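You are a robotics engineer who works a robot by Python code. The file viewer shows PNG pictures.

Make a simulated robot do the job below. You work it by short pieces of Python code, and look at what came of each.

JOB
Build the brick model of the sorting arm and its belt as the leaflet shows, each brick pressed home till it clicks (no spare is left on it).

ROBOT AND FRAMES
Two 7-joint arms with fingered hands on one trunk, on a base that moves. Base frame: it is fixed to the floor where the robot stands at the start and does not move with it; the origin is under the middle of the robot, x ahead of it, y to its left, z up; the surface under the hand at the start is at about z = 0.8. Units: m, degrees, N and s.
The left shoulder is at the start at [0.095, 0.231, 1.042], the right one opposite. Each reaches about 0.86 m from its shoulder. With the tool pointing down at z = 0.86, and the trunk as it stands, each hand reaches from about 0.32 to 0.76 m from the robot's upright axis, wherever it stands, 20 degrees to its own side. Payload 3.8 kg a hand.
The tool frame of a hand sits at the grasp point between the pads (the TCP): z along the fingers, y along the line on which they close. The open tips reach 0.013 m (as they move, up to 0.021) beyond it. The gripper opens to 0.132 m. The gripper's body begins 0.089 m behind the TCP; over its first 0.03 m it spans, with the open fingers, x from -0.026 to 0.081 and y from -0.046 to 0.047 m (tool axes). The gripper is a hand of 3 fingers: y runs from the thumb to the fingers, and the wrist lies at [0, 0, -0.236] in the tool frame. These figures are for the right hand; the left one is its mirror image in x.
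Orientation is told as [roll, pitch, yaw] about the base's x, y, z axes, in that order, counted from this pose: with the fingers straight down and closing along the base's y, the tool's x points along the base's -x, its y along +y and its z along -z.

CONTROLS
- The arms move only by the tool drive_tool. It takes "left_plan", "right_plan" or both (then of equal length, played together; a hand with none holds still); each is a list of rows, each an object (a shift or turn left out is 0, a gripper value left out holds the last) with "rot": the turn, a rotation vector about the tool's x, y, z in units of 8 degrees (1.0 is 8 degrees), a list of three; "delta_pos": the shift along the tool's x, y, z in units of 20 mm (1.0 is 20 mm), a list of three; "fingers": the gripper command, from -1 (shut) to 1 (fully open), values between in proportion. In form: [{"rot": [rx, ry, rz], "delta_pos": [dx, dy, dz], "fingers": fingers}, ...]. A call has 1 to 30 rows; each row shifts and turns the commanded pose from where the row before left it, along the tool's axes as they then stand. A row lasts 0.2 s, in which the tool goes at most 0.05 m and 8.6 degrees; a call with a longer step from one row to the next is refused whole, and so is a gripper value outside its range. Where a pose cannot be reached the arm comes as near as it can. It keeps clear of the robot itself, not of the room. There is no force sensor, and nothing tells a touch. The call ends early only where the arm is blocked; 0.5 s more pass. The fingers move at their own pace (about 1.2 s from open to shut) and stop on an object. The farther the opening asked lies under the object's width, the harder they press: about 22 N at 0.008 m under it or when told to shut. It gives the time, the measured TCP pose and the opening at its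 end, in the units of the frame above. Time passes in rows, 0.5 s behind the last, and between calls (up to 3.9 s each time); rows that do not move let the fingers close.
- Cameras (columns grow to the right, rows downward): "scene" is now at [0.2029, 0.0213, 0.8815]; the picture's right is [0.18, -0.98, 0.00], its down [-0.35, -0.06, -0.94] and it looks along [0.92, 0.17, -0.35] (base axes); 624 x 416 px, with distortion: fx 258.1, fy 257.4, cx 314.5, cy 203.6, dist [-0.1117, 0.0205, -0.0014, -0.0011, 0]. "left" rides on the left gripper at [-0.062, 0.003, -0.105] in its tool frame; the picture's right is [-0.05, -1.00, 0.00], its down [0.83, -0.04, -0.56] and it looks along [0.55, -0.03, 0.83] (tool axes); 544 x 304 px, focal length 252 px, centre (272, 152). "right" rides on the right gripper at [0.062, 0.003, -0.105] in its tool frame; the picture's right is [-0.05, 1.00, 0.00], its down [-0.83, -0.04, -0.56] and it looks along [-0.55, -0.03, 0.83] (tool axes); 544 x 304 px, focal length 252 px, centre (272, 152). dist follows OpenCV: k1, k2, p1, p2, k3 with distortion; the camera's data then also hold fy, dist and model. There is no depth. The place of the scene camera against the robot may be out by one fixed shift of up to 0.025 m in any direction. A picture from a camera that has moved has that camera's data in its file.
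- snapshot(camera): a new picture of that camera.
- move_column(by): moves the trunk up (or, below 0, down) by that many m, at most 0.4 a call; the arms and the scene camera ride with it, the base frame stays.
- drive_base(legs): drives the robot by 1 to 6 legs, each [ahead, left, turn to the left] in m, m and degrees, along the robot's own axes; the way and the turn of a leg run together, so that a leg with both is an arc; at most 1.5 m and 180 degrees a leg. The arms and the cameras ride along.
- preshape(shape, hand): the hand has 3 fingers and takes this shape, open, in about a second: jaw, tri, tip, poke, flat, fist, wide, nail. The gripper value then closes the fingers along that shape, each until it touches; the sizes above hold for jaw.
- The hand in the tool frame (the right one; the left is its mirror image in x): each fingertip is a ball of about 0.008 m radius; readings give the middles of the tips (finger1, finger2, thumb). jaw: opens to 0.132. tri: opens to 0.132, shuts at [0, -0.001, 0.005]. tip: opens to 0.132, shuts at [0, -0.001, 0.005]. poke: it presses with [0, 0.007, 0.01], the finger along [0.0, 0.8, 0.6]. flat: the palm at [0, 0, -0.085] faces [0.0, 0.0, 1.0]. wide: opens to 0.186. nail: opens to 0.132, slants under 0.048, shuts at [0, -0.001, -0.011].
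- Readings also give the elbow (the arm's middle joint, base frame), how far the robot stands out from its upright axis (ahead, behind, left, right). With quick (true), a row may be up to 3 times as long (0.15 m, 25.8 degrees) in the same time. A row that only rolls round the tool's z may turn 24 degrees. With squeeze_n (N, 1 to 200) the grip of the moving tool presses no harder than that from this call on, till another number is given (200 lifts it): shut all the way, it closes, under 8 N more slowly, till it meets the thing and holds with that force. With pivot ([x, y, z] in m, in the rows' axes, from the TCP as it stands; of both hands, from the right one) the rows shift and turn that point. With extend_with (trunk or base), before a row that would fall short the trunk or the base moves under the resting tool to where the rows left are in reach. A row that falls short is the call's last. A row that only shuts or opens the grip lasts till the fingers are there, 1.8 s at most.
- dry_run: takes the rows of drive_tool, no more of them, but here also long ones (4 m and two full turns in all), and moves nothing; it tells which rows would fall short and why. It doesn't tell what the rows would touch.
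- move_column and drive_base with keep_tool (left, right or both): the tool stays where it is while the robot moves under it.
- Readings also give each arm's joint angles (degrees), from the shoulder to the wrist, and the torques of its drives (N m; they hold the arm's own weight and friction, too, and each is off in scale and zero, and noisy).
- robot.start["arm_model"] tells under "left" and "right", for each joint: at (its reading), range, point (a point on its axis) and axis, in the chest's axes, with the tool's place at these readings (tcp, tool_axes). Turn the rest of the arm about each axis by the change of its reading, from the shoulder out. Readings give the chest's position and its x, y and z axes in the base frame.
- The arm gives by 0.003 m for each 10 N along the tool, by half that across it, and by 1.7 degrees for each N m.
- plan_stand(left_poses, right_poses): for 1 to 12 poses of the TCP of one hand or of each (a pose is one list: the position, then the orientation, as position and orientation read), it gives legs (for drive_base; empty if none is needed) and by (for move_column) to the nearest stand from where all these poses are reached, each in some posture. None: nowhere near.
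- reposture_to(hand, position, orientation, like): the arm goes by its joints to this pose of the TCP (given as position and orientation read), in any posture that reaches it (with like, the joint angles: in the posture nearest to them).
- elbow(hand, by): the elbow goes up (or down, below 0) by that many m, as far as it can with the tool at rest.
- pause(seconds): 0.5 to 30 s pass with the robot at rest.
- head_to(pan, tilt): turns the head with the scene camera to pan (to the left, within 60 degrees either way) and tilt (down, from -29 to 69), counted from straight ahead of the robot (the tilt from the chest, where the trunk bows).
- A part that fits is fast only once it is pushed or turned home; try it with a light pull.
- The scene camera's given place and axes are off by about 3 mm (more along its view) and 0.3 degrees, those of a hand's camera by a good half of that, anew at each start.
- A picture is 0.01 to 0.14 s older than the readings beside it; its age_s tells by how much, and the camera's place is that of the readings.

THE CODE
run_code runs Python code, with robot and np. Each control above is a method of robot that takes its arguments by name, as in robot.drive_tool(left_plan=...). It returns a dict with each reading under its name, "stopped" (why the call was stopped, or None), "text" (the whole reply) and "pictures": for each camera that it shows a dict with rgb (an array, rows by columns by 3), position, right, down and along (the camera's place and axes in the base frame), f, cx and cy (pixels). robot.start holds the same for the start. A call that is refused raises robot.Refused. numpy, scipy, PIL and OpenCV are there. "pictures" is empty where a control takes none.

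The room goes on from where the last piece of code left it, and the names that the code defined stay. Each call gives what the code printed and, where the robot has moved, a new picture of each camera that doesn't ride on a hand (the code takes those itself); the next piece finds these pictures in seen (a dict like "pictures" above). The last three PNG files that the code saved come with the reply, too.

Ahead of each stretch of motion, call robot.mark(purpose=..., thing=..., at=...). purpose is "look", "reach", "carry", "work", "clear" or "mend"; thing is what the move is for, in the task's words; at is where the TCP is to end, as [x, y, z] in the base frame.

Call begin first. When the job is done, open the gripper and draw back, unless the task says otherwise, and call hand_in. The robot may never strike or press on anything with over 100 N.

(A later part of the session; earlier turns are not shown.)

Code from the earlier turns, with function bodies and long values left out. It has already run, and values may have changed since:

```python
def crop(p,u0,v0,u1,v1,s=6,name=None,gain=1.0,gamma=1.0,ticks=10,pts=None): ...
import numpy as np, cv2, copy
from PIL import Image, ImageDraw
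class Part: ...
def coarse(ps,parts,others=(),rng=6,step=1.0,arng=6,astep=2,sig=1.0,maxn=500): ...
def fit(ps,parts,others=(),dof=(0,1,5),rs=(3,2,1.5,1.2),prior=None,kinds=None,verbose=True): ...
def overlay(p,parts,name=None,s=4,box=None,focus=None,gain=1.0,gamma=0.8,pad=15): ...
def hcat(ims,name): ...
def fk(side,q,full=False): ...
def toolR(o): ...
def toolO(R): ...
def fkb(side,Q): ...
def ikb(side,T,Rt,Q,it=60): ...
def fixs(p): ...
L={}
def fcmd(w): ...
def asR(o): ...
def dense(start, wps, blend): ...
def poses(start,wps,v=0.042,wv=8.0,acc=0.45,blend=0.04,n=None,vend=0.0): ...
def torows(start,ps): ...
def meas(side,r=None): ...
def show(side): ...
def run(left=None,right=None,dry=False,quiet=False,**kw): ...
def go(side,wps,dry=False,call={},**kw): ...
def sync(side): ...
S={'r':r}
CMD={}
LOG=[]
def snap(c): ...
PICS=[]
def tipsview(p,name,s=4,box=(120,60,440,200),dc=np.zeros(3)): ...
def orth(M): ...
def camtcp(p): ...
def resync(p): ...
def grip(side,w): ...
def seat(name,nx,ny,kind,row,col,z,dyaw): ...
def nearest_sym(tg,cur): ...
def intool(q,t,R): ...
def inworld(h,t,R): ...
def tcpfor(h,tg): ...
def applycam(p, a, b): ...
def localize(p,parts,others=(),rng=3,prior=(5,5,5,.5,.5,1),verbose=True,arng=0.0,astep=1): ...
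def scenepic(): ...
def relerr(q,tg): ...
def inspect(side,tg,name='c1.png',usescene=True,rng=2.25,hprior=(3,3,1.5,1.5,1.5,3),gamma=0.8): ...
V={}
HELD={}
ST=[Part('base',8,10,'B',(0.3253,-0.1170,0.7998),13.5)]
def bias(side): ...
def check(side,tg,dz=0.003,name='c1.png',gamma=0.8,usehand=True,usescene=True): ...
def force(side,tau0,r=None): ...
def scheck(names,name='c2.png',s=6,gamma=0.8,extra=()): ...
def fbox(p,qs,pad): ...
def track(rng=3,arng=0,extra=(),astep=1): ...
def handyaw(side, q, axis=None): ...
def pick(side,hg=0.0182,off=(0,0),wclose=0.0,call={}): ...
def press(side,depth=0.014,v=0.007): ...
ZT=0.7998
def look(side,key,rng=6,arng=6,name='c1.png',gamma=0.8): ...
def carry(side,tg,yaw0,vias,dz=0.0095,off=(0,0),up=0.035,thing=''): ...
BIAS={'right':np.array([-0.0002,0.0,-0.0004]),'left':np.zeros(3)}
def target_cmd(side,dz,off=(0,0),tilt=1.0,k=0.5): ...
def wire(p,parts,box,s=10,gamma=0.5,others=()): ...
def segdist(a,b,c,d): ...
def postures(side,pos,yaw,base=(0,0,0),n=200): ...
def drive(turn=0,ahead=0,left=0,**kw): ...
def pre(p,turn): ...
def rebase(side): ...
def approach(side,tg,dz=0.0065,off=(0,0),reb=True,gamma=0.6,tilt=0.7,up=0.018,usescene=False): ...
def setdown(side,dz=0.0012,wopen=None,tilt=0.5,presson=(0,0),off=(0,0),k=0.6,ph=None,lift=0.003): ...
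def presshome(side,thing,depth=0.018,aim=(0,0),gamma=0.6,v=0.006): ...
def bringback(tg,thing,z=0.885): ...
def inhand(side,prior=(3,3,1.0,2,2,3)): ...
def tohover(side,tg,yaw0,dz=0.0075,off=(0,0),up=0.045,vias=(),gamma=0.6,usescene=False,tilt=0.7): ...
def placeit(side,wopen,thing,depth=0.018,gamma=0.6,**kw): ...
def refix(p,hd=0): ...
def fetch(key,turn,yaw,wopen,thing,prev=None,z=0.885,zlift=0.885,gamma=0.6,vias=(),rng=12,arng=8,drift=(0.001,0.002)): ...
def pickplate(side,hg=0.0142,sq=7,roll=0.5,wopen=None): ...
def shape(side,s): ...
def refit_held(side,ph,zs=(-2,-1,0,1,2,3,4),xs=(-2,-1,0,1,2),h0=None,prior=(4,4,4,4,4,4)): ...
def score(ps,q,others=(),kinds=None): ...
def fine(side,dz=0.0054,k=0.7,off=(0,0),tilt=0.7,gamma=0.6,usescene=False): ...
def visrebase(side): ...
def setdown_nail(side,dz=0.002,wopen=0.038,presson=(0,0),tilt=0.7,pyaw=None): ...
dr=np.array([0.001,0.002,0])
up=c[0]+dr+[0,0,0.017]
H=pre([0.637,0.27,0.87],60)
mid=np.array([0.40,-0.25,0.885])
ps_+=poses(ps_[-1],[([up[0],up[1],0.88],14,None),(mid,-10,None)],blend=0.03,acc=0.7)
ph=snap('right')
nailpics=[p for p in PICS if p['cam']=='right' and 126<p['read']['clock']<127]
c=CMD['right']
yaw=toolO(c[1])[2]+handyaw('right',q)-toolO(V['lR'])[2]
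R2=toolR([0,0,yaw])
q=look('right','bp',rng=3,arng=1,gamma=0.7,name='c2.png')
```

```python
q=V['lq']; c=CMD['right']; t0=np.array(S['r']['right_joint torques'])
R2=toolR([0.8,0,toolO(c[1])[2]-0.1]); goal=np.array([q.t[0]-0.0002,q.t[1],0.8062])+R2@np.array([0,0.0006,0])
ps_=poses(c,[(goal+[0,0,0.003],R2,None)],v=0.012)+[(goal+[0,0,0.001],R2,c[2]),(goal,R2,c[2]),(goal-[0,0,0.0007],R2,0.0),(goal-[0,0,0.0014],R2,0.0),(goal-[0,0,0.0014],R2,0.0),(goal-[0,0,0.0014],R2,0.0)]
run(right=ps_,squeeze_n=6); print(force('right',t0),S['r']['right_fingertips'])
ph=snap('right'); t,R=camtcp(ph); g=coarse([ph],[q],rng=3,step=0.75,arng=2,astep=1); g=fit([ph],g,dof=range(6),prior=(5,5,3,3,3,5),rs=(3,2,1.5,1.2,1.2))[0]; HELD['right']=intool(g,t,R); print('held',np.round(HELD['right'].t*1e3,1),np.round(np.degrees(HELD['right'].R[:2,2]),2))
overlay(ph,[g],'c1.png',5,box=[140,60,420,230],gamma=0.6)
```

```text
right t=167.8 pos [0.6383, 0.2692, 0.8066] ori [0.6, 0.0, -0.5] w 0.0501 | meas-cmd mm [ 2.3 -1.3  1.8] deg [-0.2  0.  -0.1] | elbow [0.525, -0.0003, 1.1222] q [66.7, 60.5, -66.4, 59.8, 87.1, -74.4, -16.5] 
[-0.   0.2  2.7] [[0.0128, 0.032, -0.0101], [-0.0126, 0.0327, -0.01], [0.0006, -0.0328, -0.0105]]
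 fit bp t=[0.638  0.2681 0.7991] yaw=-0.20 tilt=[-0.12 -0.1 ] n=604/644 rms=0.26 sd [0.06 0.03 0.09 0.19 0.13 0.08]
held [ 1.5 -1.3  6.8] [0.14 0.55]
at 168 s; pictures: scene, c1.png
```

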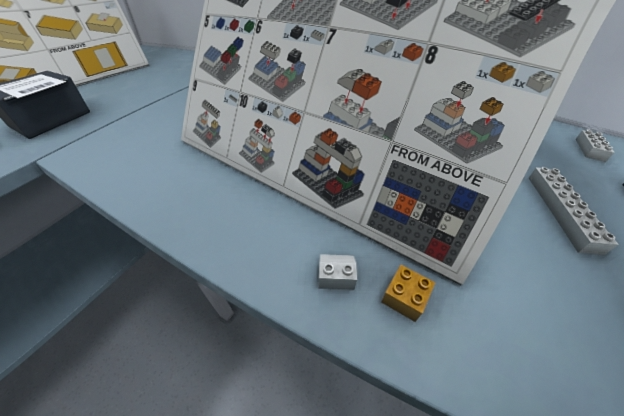

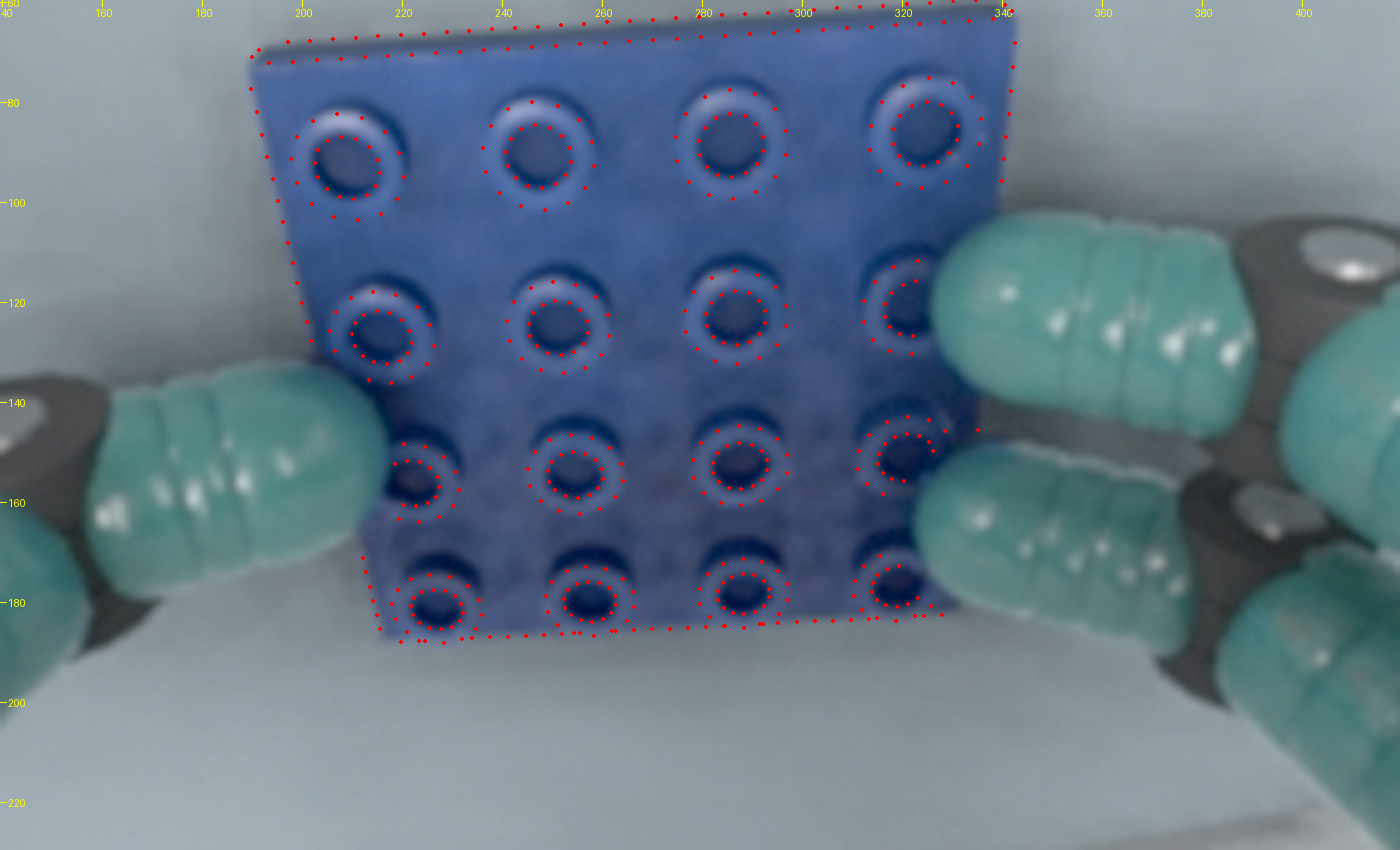

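```python
robot.mark(purpose="carry", thing="blue 4x4 plate (step 4)", at=[0.311,-0.08,0.832])
c=CMD['right']; run(right=[(c[0]+[0,0,d],c[1],c[2]) for d in (0.003,0.009,0.016)])
print(S['r']['right_fingertips']); ph=snap('right'); q=refit_held('right',ph,zs=(-1,0,1,2,4,8,12,14),xs=(-1,0,1))
overlay(ph,[q],'c1.png',5,box=[140,40,420,230],gamma=0.6)
```

```text
right t=168.8 pos [0.6364, 0.2688, 0.8214] ori [0.6, 0.0, -0.5] w 0.0501 | meas-cmd mm [ 0.4 -1.7  0.6] deg [-0.2  0.  -0.1] | elbow [0.5303, -0.001, 1.1278] q [67.4, 62.0, -65.9, 62.1, 87.3, -75.9, -15.4] 
[[0.0128, 0.032, -0.0101], [-0.0126, 0.032, -0.0092], [0.0006, -0.0328, -0.0105]]
 fit bp t=[0.6357 0.2691 0.8142] yaw=-0.18 tilt=[ 0.23 -0.32] n=597/639 rms=0.25 sd [0.07 0.04 0.1  0.18 0.13 0.08]
 in hand [ 1.57 -1.23  6.87] tilt [-0.09  0.34] (0, 0)
at 169 s; pictures: scene, c1.png
```

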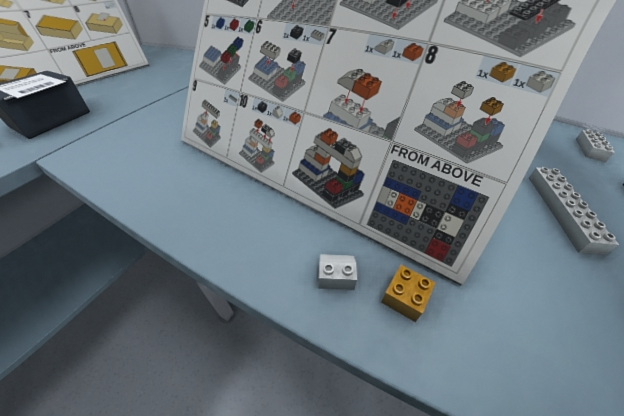

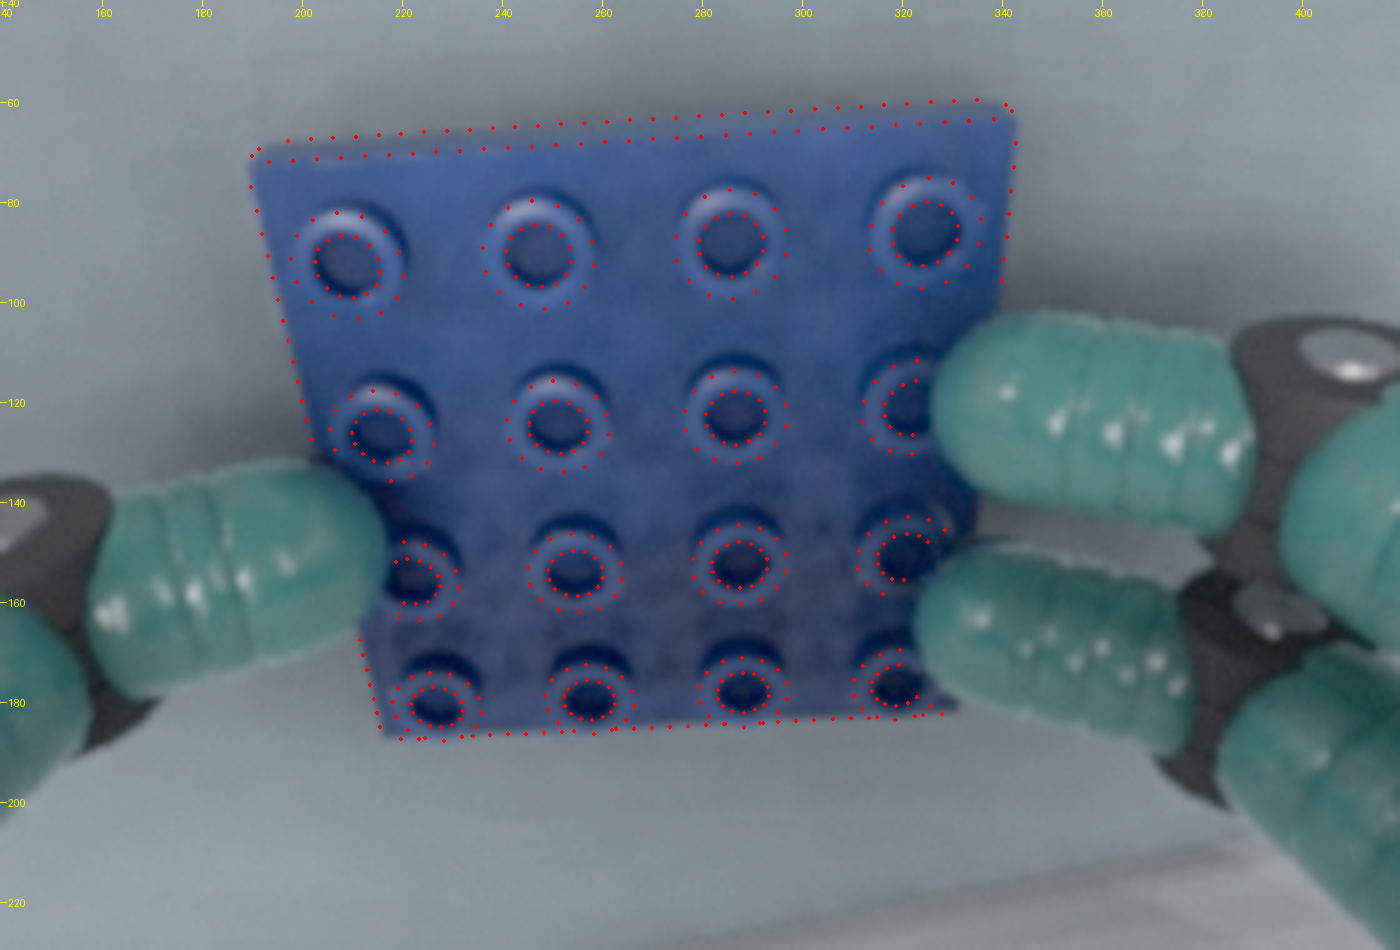

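```python
c=CMD['right']
go('right',[(c[0]+[-0.005,-0.005,0.05],None,None),([0.515,-0.05,0.868],13.5,None)],v=0.04,acc=0.35,blend=0.03)
r=drive(-S['r']['robot x, y, heading'][2],keep_tool='right'); track(rng=4)
tg=seat('bp',4,4,'p',3.5,1.5,0.0192,0)
q=tohover('right',tg,14.0,dz=0.008,up=0.034,gamma=0.7,usescene=True,tilt=1.0)
```

```text
right t=172.0 pos [0.5156, -0.0514, 0.8707] ori [0.0, 0.2, 13.4] w 0.0 | meas-cmd mm [ 0.6 -1.4  2.7] deg [-0.   0.2 -0.1] | elbow [0.4667, -0.2525, 1.3214] q [44.3, 123.1, -76.1, 132.2, 91.3, -43.9, -18.9] 
 base [1.00e-04 5.00e-04 6.08e+01] -> [-0.0019  0.0051  0.6   ] t 180.9  chest [-0.0118, 0.0001, 1.1774]
right t=180.9 pos [0.5159, -0.0421, 0.8695] ori [-0.1, 0.4, 14.2] w 0.0 | meas-cmd mm [0.9 7.9 1.5] deg [-0.2  0.4  0.7] | elbow [0.35, -0.2899, 1.1253] q [83.6, 30.8, -70.1, 75.1, 80.1, -87.0, -43.2] 
 plate now base t=[ 0.3228 -0.1267  0.7998] yaw=13.99 tilt=[0. 0.] moved [ 0.  -0.3  0. ] 0.0
 in hand [ 1.65 -0.71  6.47] tilt [1.41 1.13]
right t=183.3 pos [0.3149, -0.0733, 0.8435] ori [1.0, 2.0, 15.1] w 0.0 | meas-cmd mm [1.9 5.8 3.7] deg [-0.3  0.5  0.7] | elbow [0.3147, -0.3734, 1.0961] q [72.3, 43.9, -73.3, 122.7, 73.3, -88.2, -11.9] 
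 loc right shift mm [ 1.23 -1.02  0.48] deg [-0.15  0.2   0.23]
 hand only: err v,w,z mm [ 2.84  5.91 11.46] deg [-0.45  1.28  0.61]
 loc scene shift mm [ 0.03 -0.15 -0.16] deg [-0.05 -0.09  0.03]
 fit bp t=[ 0.3118 -0.0738  0.837 ] yaw=14.37 tilt=[2.35 0.56] n=419/758 rms=0.36 sd [0.12 0.08 0.2  0.33 0.22 0.17]
 both     : err v,w,z mm [ 2.18  5.99 12.02] deg [0.03 2.42 0.38]
 in hand [ 2.72 -0.64  6.04] change [ 1.07  0.07 -0.43] [-0.21  1.94  0.38]
 tcp(vis)-cmd [1.54 6.6  3.14] [-0.25  0.42  0.73]
at 183 s; pictures: scene
```

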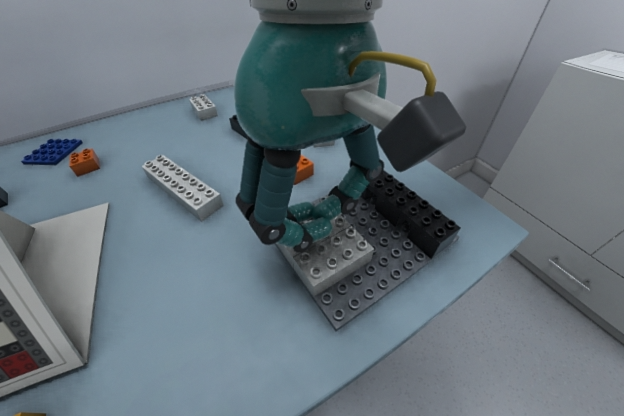

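```python
ps=scenepic()
q=coarse([ps],[L['bp']],rng=36,step=3,arng=44,astep=4,sig=1.0); q=coarse([ps],q,rng=4,step=1,arng=4,astep=1,sig=0.7); q=fit([ps],q,rs=(1.5,1.2,1))[0]; L['bp']=q
q2=fit([ps],coarse([ps],[L['o2']],rng=6,arng=6,sig=0.7),rs=(1.5,1.2,1))[0]
hcat([overlay(ps,[q,q2],None,9,box=[0,110,110,190]),crop(ps,0,110,110,190,9,None,1,0.8)],'c1.png')
def holding(side,wmin):
    w=S['r'][side+'_width']
    if w<wmin: raise RuntimeError('grip lost: width %.4f'%w)
```

```text
fit bp t=[0.6319 0.2652 0.7998] yaw=-23.16 tilt=[0. 0.] n=670/725 rms=0.31 sd [0.15 0.13 0.29]
 fit o2 t=[0.5618 0.1912 0.8   ] yaw=16.47 tilt=[0. 0.] n=237/245 rms=0.28 sd [0.22 0.13 0.52]
at 183 s; pictures: c1.png
```

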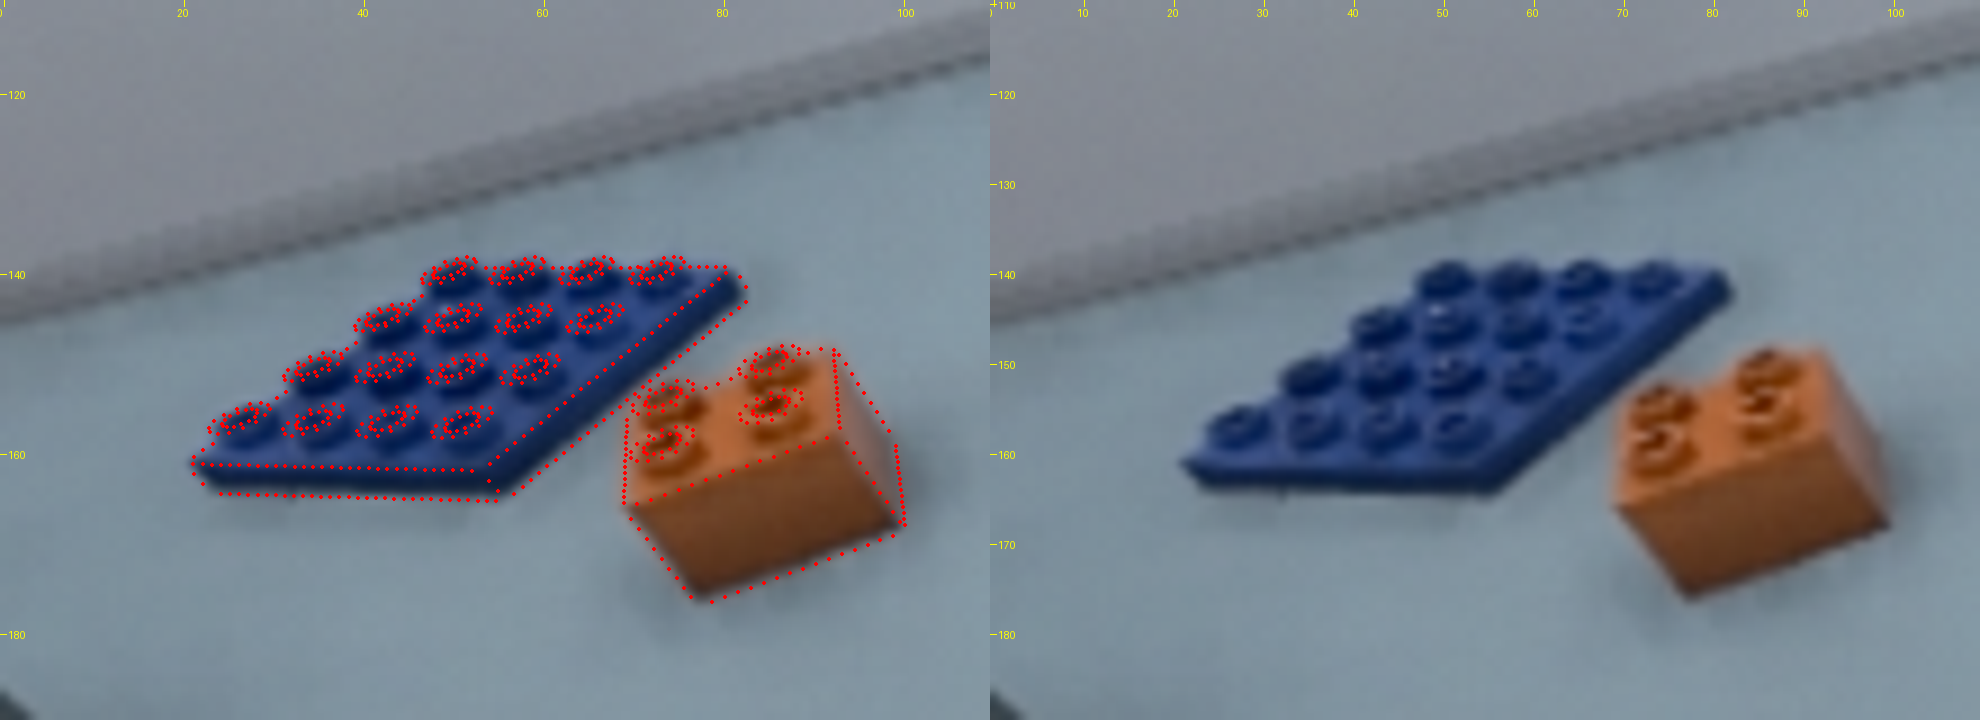

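```python
visrebase('right'); c=CMD['right']
robot.mark(purpose="mend", thing="blue 4x4 plate (step 4)", at=[0.632,0.265,0.80])
hd=S['r']['robot x, y, heading'][2]; d=60-hd
go('right',[(c[0]+[0.005,-0.005,0.035],None,0.0),(pre([0.633,0.266,0.865],d),-23-d,0.0555)],blend=0.03,call=dict(squeeze_n=200))
drive(d); rebase('right'); print(S['r']['right_fingertips'])
q=look('right','bp',rng=12,arng=3,gamma=0.7); L['bp']=q
c=CMD['right']; yaw=toolO(c[1])[2]+handyaw('right',q)-toolO(V['lR'])[2]; R2=toolR([1.2,0,yaw])
go('right',[(np.r_[q.t[:2],0.818]+R2@np.array([0,0.0003,0]),R2,None)],v=0.018,acc=0.3)
print(S['r']['right_fingertips'])
q=look('right','bp',rng=3,arng=1,gamma=0.7,name='c1.png'); L['bp']=q
```

```text
right t=186.7 pos [0.5466, -0.4073, 0.8645] ori [-0.3, -0.2, -81.8] w 0.0534 | meas-cmd mm [ 0.8  1.2 -0.5] deg [-0.2  0.3  0.6] | elbow [0.2576, -0.4672, 1.139] q [67.7, 63.6, -59.4, 67.0, 84.3, -83.6, 9.1] 
 base [-0.0019  0.0051  0.6   ] -> [ 3.80e-03 -4.00e-04  5.95e+01] t 189.6  chest [-0.0057, -0.0096, 1.1784]
right t=189.6 pos [0.6323, 0.2579, 0.8643] ori [-0.4, -0.3, -23.0] w 0.0535 | meas-cmd mm [-8.6  3.  -0.7] deg [-0.5 -0.1  0.5] | elbow [0.5326, -0.0202, 1.1397] q [67.7, 63.6, -59.5, 67.2, 84.1, -83.6, 9.2] 
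 rebase [-9.3  3.2 -0.4]
[[0.012, 0.0353, -0.006], [-0.012, 0.0352, -0.0063], [-0.0001, -0.0359, -0.0082]]
 fit bp t=[0.6328 0.2692 0.7998] yaw=-22.85 tilt=[0. 0.] n=694/716 rms=0.24 sd [0.03 0.03 0.07]
 tcp(cam)-cmd [-0.5  0.1  0.2] free z 0.7998 part in tool [ 3.3 10.7 64.8]
right t=191.6 pos [0.6344, 0.2664, 0.8166] ori [0.7, -0.5, -23.0] w 0.0535 | meas-cmd mm [ 1.5 -3.1 -1.4] deg [-0.7 -0.3 -0.1] | elbow [0.5237, -0.0097, 1.1135] q [65.1, 58.9, -60.0, 61.5, 81.7, -78.4, 7.2] 
[[0.012, 0.0353, -0.006], [-0.012, 0.0352, -0.0063], [-0.0001, -0.0359, -0.0082]]
 fit bp t=[0.6332 0.2692 0.7998] yaw=-22.96 tilt=[0. 0.] n=654/708 rms=0.36 sd [0.03 0.03 0.07]
 tcp(cam)-cmd [ 1.1 -2.  -0.8] free z 0.8009 part in tool [-0.4 -0.5 18.2]
at 192 s; pictures: scene, c1.png
```

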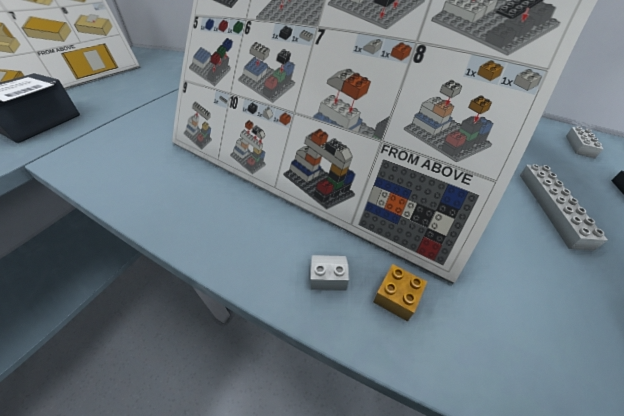

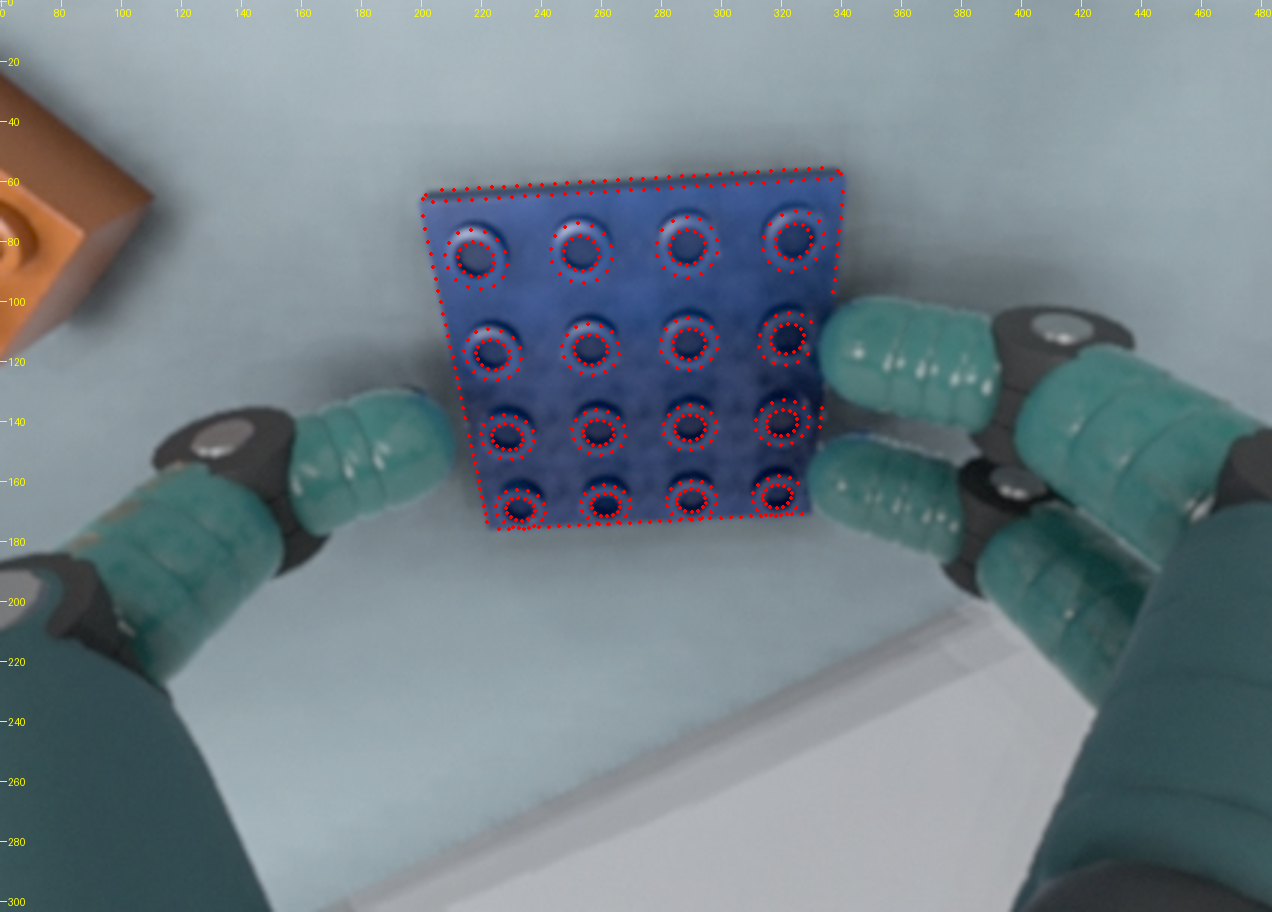

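```python
import inspect as _insp, types, os
print(os.listdir('.')[:80])
fs=[(k,v) for k,v in globals().items() if isinstance(v,types.FunctionType)]
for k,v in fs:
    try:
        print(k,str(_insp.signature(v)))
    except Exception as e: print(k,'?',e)
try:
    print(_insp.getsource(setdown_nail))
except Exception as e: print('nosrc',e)
```

```text
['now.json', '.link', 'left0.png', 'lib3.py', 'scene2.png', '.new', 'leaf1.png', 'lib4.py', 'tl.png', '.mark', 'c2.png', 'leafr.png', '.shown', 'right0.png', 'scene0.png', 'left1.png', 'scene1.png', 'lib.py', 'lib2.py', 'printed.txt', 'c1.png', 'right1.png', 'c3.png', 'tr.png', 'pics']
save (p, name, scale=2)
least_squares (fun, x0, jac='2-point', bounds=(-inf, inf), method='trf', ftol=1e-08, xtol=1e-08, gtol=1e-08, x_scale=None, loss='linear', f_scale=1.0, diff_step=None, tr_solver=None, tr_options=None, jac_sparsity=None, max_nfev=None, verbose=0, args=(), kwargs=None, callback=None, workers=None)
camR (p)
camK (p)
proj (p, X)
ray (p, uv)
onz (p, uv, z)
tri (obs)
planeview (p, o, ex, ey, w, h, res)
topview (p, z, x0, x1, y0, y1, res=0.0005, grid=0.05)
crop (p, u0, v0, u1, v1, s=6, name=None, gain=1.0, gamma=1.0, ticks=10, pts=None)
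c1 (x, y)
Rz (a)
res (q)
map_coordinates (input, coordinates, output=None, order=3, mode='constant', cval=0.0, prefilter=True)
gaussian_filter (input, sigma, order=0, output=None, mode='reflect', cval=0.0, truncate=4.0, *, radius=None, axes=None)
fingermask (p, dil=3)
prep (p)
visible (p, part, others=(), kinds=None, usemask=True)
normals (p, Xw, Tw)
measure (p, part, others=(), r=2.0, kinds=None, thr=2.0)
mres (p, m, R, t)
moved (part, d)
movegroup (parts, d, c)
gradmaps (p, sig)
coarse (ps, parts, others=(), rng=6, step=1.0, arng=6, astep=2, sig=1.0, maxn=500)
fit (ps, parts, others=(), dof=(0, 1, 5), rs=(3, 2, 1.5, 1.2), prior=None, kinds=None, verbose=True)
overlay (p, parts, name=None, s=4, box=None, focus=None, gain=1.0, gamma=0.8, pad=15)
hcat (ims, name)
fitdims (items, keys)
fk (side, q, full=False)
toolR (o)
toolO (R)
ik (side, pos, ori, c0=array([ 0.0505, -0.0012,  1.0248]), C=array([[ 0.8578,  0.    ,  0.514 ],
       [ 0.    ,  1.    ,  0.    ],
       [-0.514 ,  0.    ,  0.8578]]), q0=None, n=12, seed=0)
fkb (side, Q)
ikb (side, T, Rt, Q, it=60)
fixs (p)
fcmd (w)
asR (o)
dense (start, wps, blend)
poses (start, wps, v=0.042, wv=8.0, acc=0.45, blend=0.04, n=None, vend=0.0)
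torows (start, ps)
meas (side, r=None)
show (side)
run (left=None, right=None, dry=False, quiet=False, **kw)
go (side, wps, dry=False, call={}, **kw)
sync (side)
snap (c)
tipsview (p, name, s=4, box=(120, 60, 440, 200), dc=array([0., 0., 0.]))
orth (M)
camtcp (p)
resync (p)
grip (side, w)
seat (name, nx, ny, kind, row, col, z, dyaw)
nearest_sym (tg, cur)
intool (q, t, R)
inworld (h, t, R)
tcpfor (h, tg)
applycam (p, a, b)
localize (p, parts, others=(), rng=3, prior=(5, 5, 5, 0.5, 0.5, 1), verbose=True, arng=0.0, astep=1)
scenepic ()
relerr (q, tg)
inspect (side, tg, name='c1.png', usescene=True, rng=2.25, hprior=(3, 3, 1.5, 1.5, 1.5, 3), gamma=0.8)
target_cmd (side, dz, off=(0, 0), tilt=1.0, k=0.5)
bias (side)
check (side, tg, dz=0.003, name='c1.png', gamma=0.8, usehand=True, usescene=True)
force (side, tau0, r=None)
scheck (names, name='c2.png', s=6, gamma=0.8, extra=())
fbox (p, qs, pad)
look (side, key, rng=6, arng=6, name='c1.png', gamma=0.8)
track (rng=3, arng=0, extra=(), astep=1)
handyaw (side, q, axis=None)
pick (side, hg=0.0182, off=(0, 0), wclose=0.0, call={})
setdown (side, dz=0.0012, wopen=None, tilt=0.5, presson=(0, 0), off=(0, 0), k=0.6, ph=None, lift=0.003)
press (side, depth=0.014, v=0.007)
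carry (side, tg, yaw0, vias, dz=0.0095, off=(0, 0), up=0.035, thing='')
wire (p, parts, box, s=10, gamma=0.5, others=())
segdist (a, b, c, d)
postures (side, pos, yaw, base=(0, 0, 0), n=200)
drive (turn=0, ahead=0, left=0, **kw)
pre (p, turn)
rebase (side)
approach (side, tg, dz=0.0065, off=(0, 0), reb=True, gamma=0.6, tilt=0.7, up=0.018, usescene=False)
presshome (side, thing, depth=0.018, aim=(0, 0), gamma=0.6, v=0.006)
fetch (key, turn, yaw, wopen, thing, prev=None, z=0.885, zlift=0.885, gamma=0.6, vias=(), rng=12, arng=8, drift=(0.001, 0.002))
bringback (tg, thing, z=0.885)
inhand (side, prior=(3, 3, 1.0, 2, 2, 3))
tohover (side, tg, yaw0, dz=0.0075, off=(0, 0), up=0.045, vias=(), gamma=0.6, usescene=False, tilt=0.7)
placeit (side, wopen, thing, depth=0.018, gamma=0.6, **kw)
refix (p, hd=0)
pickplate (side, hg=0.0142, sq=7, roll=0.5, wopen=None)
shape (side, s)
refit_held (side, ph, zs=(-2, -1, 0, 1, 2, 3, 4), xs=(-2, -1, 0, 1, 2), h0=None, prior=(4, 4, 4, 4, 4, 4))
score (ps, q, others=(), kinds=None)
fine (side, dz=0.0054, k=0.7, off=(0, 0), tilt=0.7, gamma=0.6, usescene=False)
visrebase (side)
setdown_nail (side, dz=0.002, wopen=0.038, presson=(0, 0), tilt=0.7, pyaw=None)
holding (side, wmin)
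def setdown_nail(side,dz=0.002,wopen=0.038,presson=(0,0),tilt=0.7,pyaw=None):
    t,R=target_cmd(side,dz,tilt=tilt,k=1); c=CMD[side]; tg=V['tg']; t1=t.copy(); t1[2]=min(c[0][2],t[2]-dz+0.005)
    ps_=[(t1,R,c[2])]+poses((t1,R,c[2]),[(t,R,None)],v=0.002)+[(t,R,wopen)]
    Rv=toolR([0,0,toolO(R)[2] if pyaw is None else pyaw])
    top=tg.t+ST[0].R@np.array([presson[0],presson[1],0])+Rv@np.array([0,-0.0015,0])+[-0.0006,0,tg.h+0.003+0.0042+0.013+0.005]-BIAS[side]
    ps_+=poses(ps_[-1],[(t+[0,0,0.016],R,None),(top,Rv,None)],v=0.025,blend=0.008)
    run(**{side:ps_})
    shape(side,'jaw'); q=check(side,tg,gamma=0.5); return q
at 192 s; pictures: none, as the robot has not moved
```

```python
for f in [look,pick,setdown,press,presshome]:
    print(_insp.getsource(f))
print(BIAS, CMD['right'], HELD.get('right'))
r=S['r']; print({k:v for k,v in r.items() if k not in('pictures','text')})
ph=snap('right'); ps=scenepic()
from PIL import Image
Image.fromarray(ph['rgb']).resize((544*2,304*2),Image.LANCZOS).save('c1.png')
Image.fromarray(ps['rgb']).resize((624*2,416*2),Image.LANCZOS).save('c2.png')
```

```text
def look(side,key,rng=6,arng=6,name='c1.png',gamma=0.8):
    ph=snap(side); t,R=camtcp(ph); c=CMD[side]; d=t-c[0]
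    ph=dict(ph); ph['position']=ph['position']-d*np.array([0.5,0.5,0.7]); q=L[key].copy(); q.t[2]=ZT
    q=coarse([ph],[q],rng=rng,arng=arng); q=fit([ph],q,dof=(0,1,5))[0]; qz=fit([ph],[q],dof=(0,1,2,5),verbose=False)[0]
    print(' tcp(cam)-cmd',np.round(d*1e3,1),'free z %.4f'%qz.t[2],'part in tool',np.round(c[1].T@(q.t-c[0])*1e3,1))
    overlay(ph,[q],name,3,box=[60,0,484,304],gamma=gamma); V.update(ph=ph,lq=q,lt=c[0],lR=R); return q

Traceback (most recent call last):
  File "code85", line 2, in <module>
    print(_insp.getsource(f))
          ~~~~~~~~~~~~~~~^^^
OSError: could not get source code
at 192 s; pictures: none, as the robot has not moved
```

```python
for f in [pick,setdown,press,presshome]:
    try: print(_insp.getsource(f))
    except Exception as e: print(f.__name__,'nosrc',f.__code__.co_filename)
print(BIAS, CMD['right'], HELD.get('right'))
r=S['r']; print({k:v for k,v in r.items() if k not in('pictures','text')})
ph=snap('right'); ps=scenepic()
from PIL import Image
Image.fromarray(ph['rgb']).resize((544*2,304*2),Image.LANCZOS).save('c1.png')
Image.fromarray(ps['rgb']).resize((624*2,416*2),Image.LANCZOS).save('c2.png')
```

```text
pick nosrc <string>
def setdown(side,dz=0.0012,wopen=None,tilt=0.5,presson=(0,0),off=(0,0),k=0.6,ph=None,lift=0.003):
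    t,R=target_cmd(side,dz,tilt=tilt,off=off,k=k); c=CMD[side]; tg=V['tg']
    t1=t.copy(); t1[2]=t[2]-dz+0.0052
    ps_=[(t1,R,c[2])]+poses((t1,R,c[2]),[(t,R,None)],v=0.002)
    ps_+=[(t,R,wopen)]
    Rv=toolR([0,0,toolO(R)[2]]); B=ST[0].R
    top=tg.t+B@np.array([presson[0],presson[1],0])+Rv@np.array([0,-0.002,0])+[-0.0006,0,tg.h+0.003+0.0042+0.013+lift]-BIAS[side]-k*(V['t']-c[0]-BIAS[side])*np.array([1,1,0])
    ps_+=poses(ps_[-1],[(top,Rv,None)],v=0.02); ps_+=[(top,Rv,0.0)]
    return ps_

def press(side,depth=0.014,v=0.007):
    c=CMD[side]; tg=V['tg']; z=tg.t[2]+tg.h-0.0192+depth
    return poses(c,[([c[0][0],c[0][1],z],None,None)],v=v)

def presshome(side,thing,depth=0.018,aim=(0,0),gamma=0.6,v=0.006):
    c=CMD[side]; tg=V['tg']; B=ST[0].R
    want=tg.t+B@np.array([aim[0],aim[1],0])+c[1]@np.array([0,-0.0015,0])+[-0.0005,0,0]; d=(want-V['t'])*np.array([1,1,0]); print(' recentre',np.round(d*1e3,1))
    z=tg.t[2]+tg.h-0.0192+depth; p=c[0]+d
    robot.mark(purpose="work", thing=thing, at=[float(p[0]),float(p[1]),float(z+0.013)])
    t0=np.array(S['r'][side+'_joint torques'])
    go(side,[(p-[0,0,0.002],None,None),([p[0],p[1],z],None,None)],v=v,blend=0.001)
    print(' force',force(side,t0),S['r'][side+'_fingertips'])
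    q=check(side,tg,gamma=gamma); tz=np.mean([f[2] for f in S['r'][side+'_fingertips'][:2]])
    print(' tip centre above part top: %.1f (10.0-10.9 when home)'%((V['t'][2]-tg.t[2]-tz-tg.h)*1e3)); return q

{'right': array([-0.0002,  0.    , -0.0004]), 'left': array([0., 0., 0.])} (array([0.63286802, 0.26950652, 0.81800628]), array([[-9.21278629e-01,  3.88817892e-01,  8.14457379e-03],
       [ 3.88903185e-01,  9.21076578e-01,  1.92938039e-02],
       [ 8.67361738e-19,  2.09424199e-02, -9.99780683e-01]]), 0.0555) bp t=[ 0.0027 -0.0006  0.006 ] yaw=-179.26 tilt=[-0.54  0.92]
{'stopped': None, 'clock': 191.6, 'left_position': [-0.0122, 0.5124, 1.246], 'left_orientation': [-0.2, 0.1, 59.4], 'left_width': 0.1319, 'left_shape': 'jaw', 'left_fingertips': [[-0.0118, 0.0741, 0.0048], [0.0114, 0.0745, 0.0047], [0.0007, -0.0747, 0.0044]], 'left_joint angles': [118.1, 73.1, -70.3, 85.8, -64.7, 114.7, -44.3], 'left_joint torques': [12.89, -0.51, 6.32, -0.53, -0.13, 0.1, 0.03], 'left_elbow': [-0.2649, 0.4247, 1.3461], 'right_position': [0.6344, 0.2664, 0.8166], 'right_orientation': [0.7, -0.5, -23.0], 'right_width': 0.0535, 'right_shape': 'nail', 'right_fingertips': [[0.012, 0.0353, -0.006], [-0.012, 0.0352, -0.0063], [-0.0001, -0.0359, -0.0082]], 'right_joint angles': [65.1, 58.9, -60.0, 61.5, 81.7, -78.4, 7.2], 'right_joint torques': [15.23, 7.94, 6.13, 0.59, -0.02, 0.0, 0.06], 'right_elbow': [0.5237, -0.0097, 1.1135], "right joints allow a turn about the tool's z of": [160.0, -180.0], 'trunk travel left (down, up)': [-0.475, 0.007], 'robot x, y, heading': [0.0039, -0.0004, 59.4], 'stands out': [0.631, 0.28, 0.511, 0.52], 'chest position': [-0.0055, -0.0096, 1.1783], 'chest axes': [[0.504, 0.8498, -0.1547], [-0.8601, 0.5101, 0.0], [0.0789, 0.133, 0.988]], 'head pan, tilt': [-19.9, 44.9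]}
at 192 s; pictures: c1.png, c2.png
```

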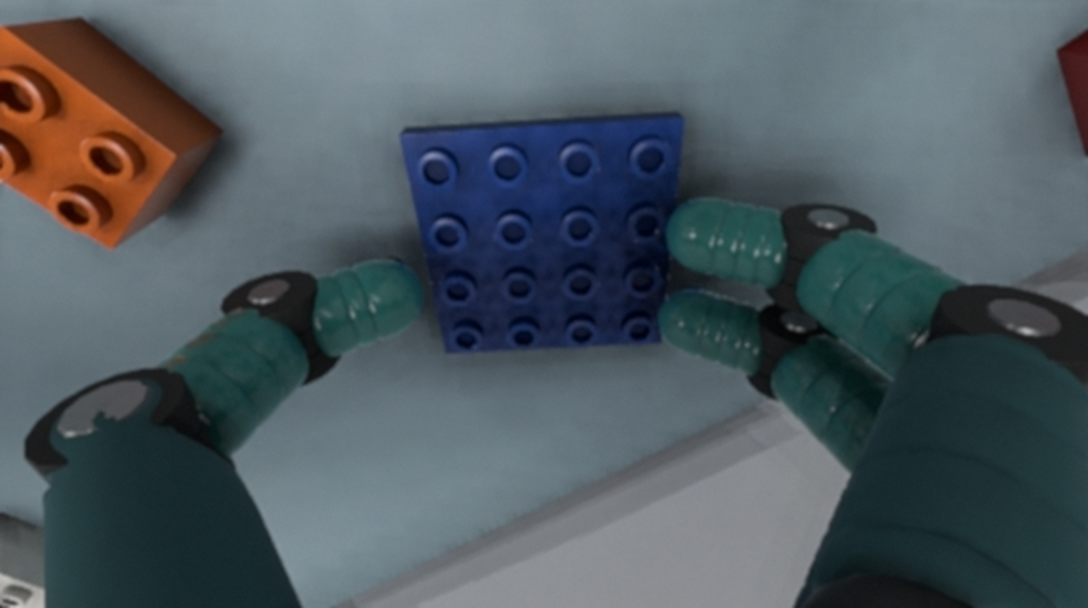

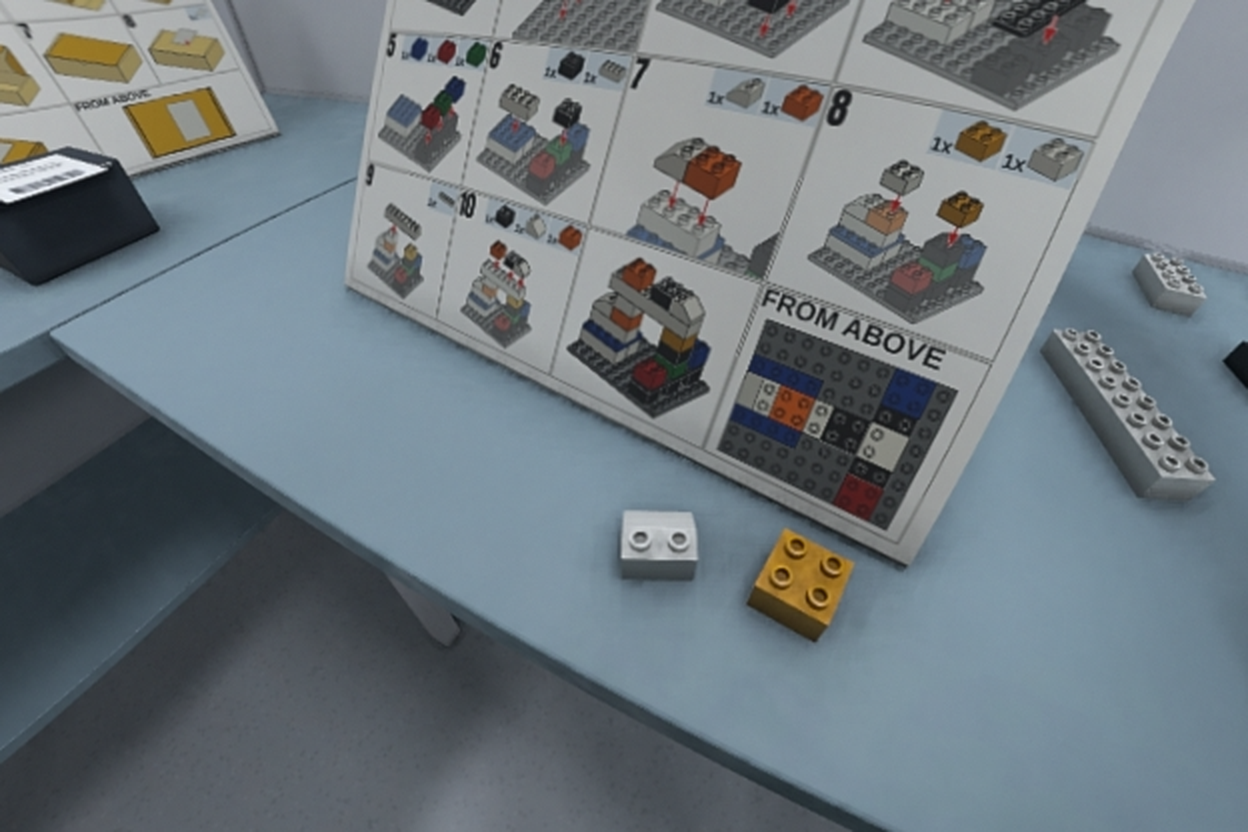

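```python
q=V['lq']
robot.mark(purpose="mend", thing="blue 4x4 plate", at=[float(q.t[0]),float(q.t[1]),0.808])
c=CMD['right']; T0=np.array(S['r']['right_joint torques'])
run(right=[(c[0]+[0,0,-0.001],c[1],0.0587)])
print(S['r']['right_fingertips'],S['r']['right_width'])
L['bp']=q.copy()
look('right','bp',rng=3,arng=2)
ph=snap('right'); t,R=camtcp(ph); g=fit([ph],[q],dof=(0,1,2,5))[0]; print('plate in cam-tool',np.round(intool(g,t,R).t*1e3,2), np.round(np.degrees(intool(g,t,R).R[:2,2]),2), intool(g,t,R).yaw)
Image.fromarray(ph['rgb'][40:200,170:370]).resize((1200,960),Image.LANCZOS).save('c2.png')
```

```text
right t=192.2 pos [0.6339, 0.2679, 0.8153] ori [0.7, -0.5, -23.0] w 0.0567 | meas-cmd mm [ 1.  -1.6 -1.7] deg [-0.7 -0.3 -0.1] | elbow [0.5234, -0.0096, 1.1171] q [65.1, 58.7, -60.0, 61.4, 81.6, -78.3, 7.3] 
[[0.0121, 0.0368, -0.004], [-0.0122, 0.0371, -0.0036], [0.0004, -0.0383, -0.0049]] 0.0567
 fit bp t=[0.6333 0.2683 0.7998] yaw=-22.95 tilt=[0. 0.] n=672/715 rms=0.36 sd [0.03 0.03 0.07]
 tcp(cam)-cmd [-0.3 -1.7  0. ] free z 0.8009 part in tool [-0.9 -1.3 17.2]
 fit bp t=[0.6338 0.2688 0.799 ] yaw=-22.81 tilt=[0. 0.] n=439/713 rms=0.44 sd [0.06 0.06 0.17 0.09]
plate in cam-tool [-0.63  1.13 18.07] [-0.32  0.83] 179.841715413923
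at 192 s; pictures: scene, c1.png, c2.png
```

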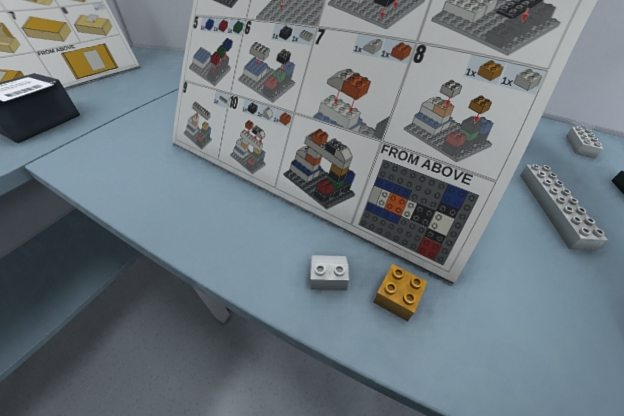

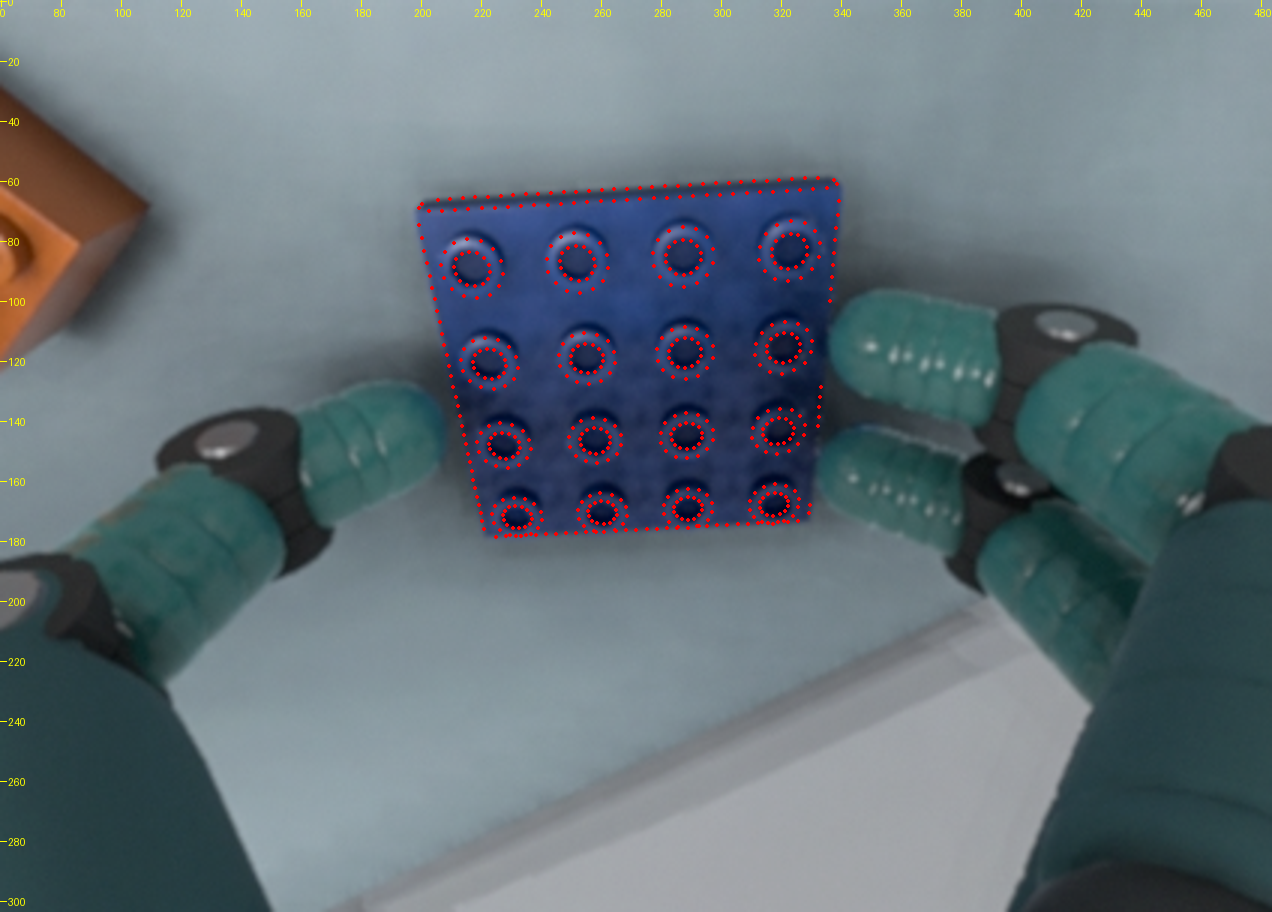

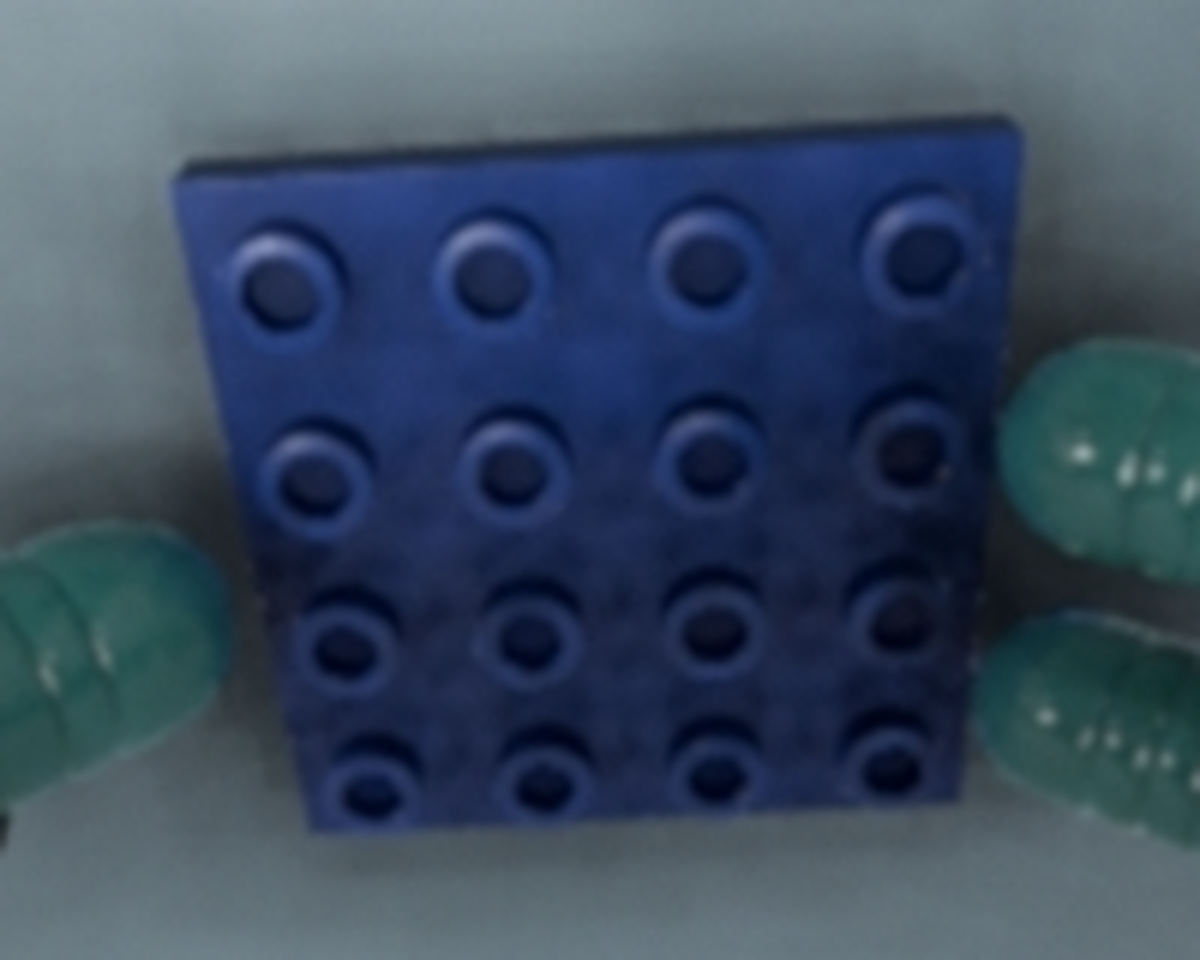

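```python
c=CMD['right']; p=c[0]+c[1]@np.array([-0.0005,0.0015,0]); R=toolR([1.0,0,toolO(c[1])[2]])
T0=np.array(S['r']['right_joint torques'])
run(right=[(np.r_[p[:2],z],R,c[2]) for z in (0.8150,0.8110,0.8080,0.8062)])
print(S['r']['right_fingertips'],S['r']['right_width'],force('right',T0))
ph=snap('right'); t,R_=camtcp(ph); g=coarse([ph],[V['lq']],rng=3,step=0.75,arng=1,astep=1); g=fit([ph],g,dof=(0,1,2,5))[0]; h=intool(g,t,R_); print('plate in cam-tool',np.round(h.t*1e3,2), np.round(np.degrees(h.R[:2,2]),2), h.yaw,'tcp',t)
overlay(ph,[g],'c1.png',4,box=[140,20,400,220],gamma=0.6)
```

```text
right t=193.5 pos [0.6344, 0.2684, 0.8063] ori [0.7, -0.5, -23.0] w 0.0582 | meas-cmd mm [ 0.5 -2.3  0.1] deg [-0.5 -0.3 -0.1] | elbow [0.5202, -0.0033, 1.1086] q [64.7, 57.5, -60.1, 59.6, 81.3, -77.5, 6.4] 
[[0.0121, 0.0368, -0.004], [-0.0122, 0.0371, -0.0036], [0.0004, -0.0383, -0.0049]] 0.0582 [-0.3 -0.8  2.3]
 fit bp t=[0.6334 0.2682 0.7991] yaw=-22.90 tilt=[0. 0.] n=665/696 rms=0.26 sd [0.04 0.03 0.08 0.05]
plate in cam-tool [ 0.81 -1.26  6.61] [-0.41  0.79] 179.87908841125926 tcp [0.63453609 0.26902079 0.80571249]
at 193 s; pictures: scene, c1.png
```

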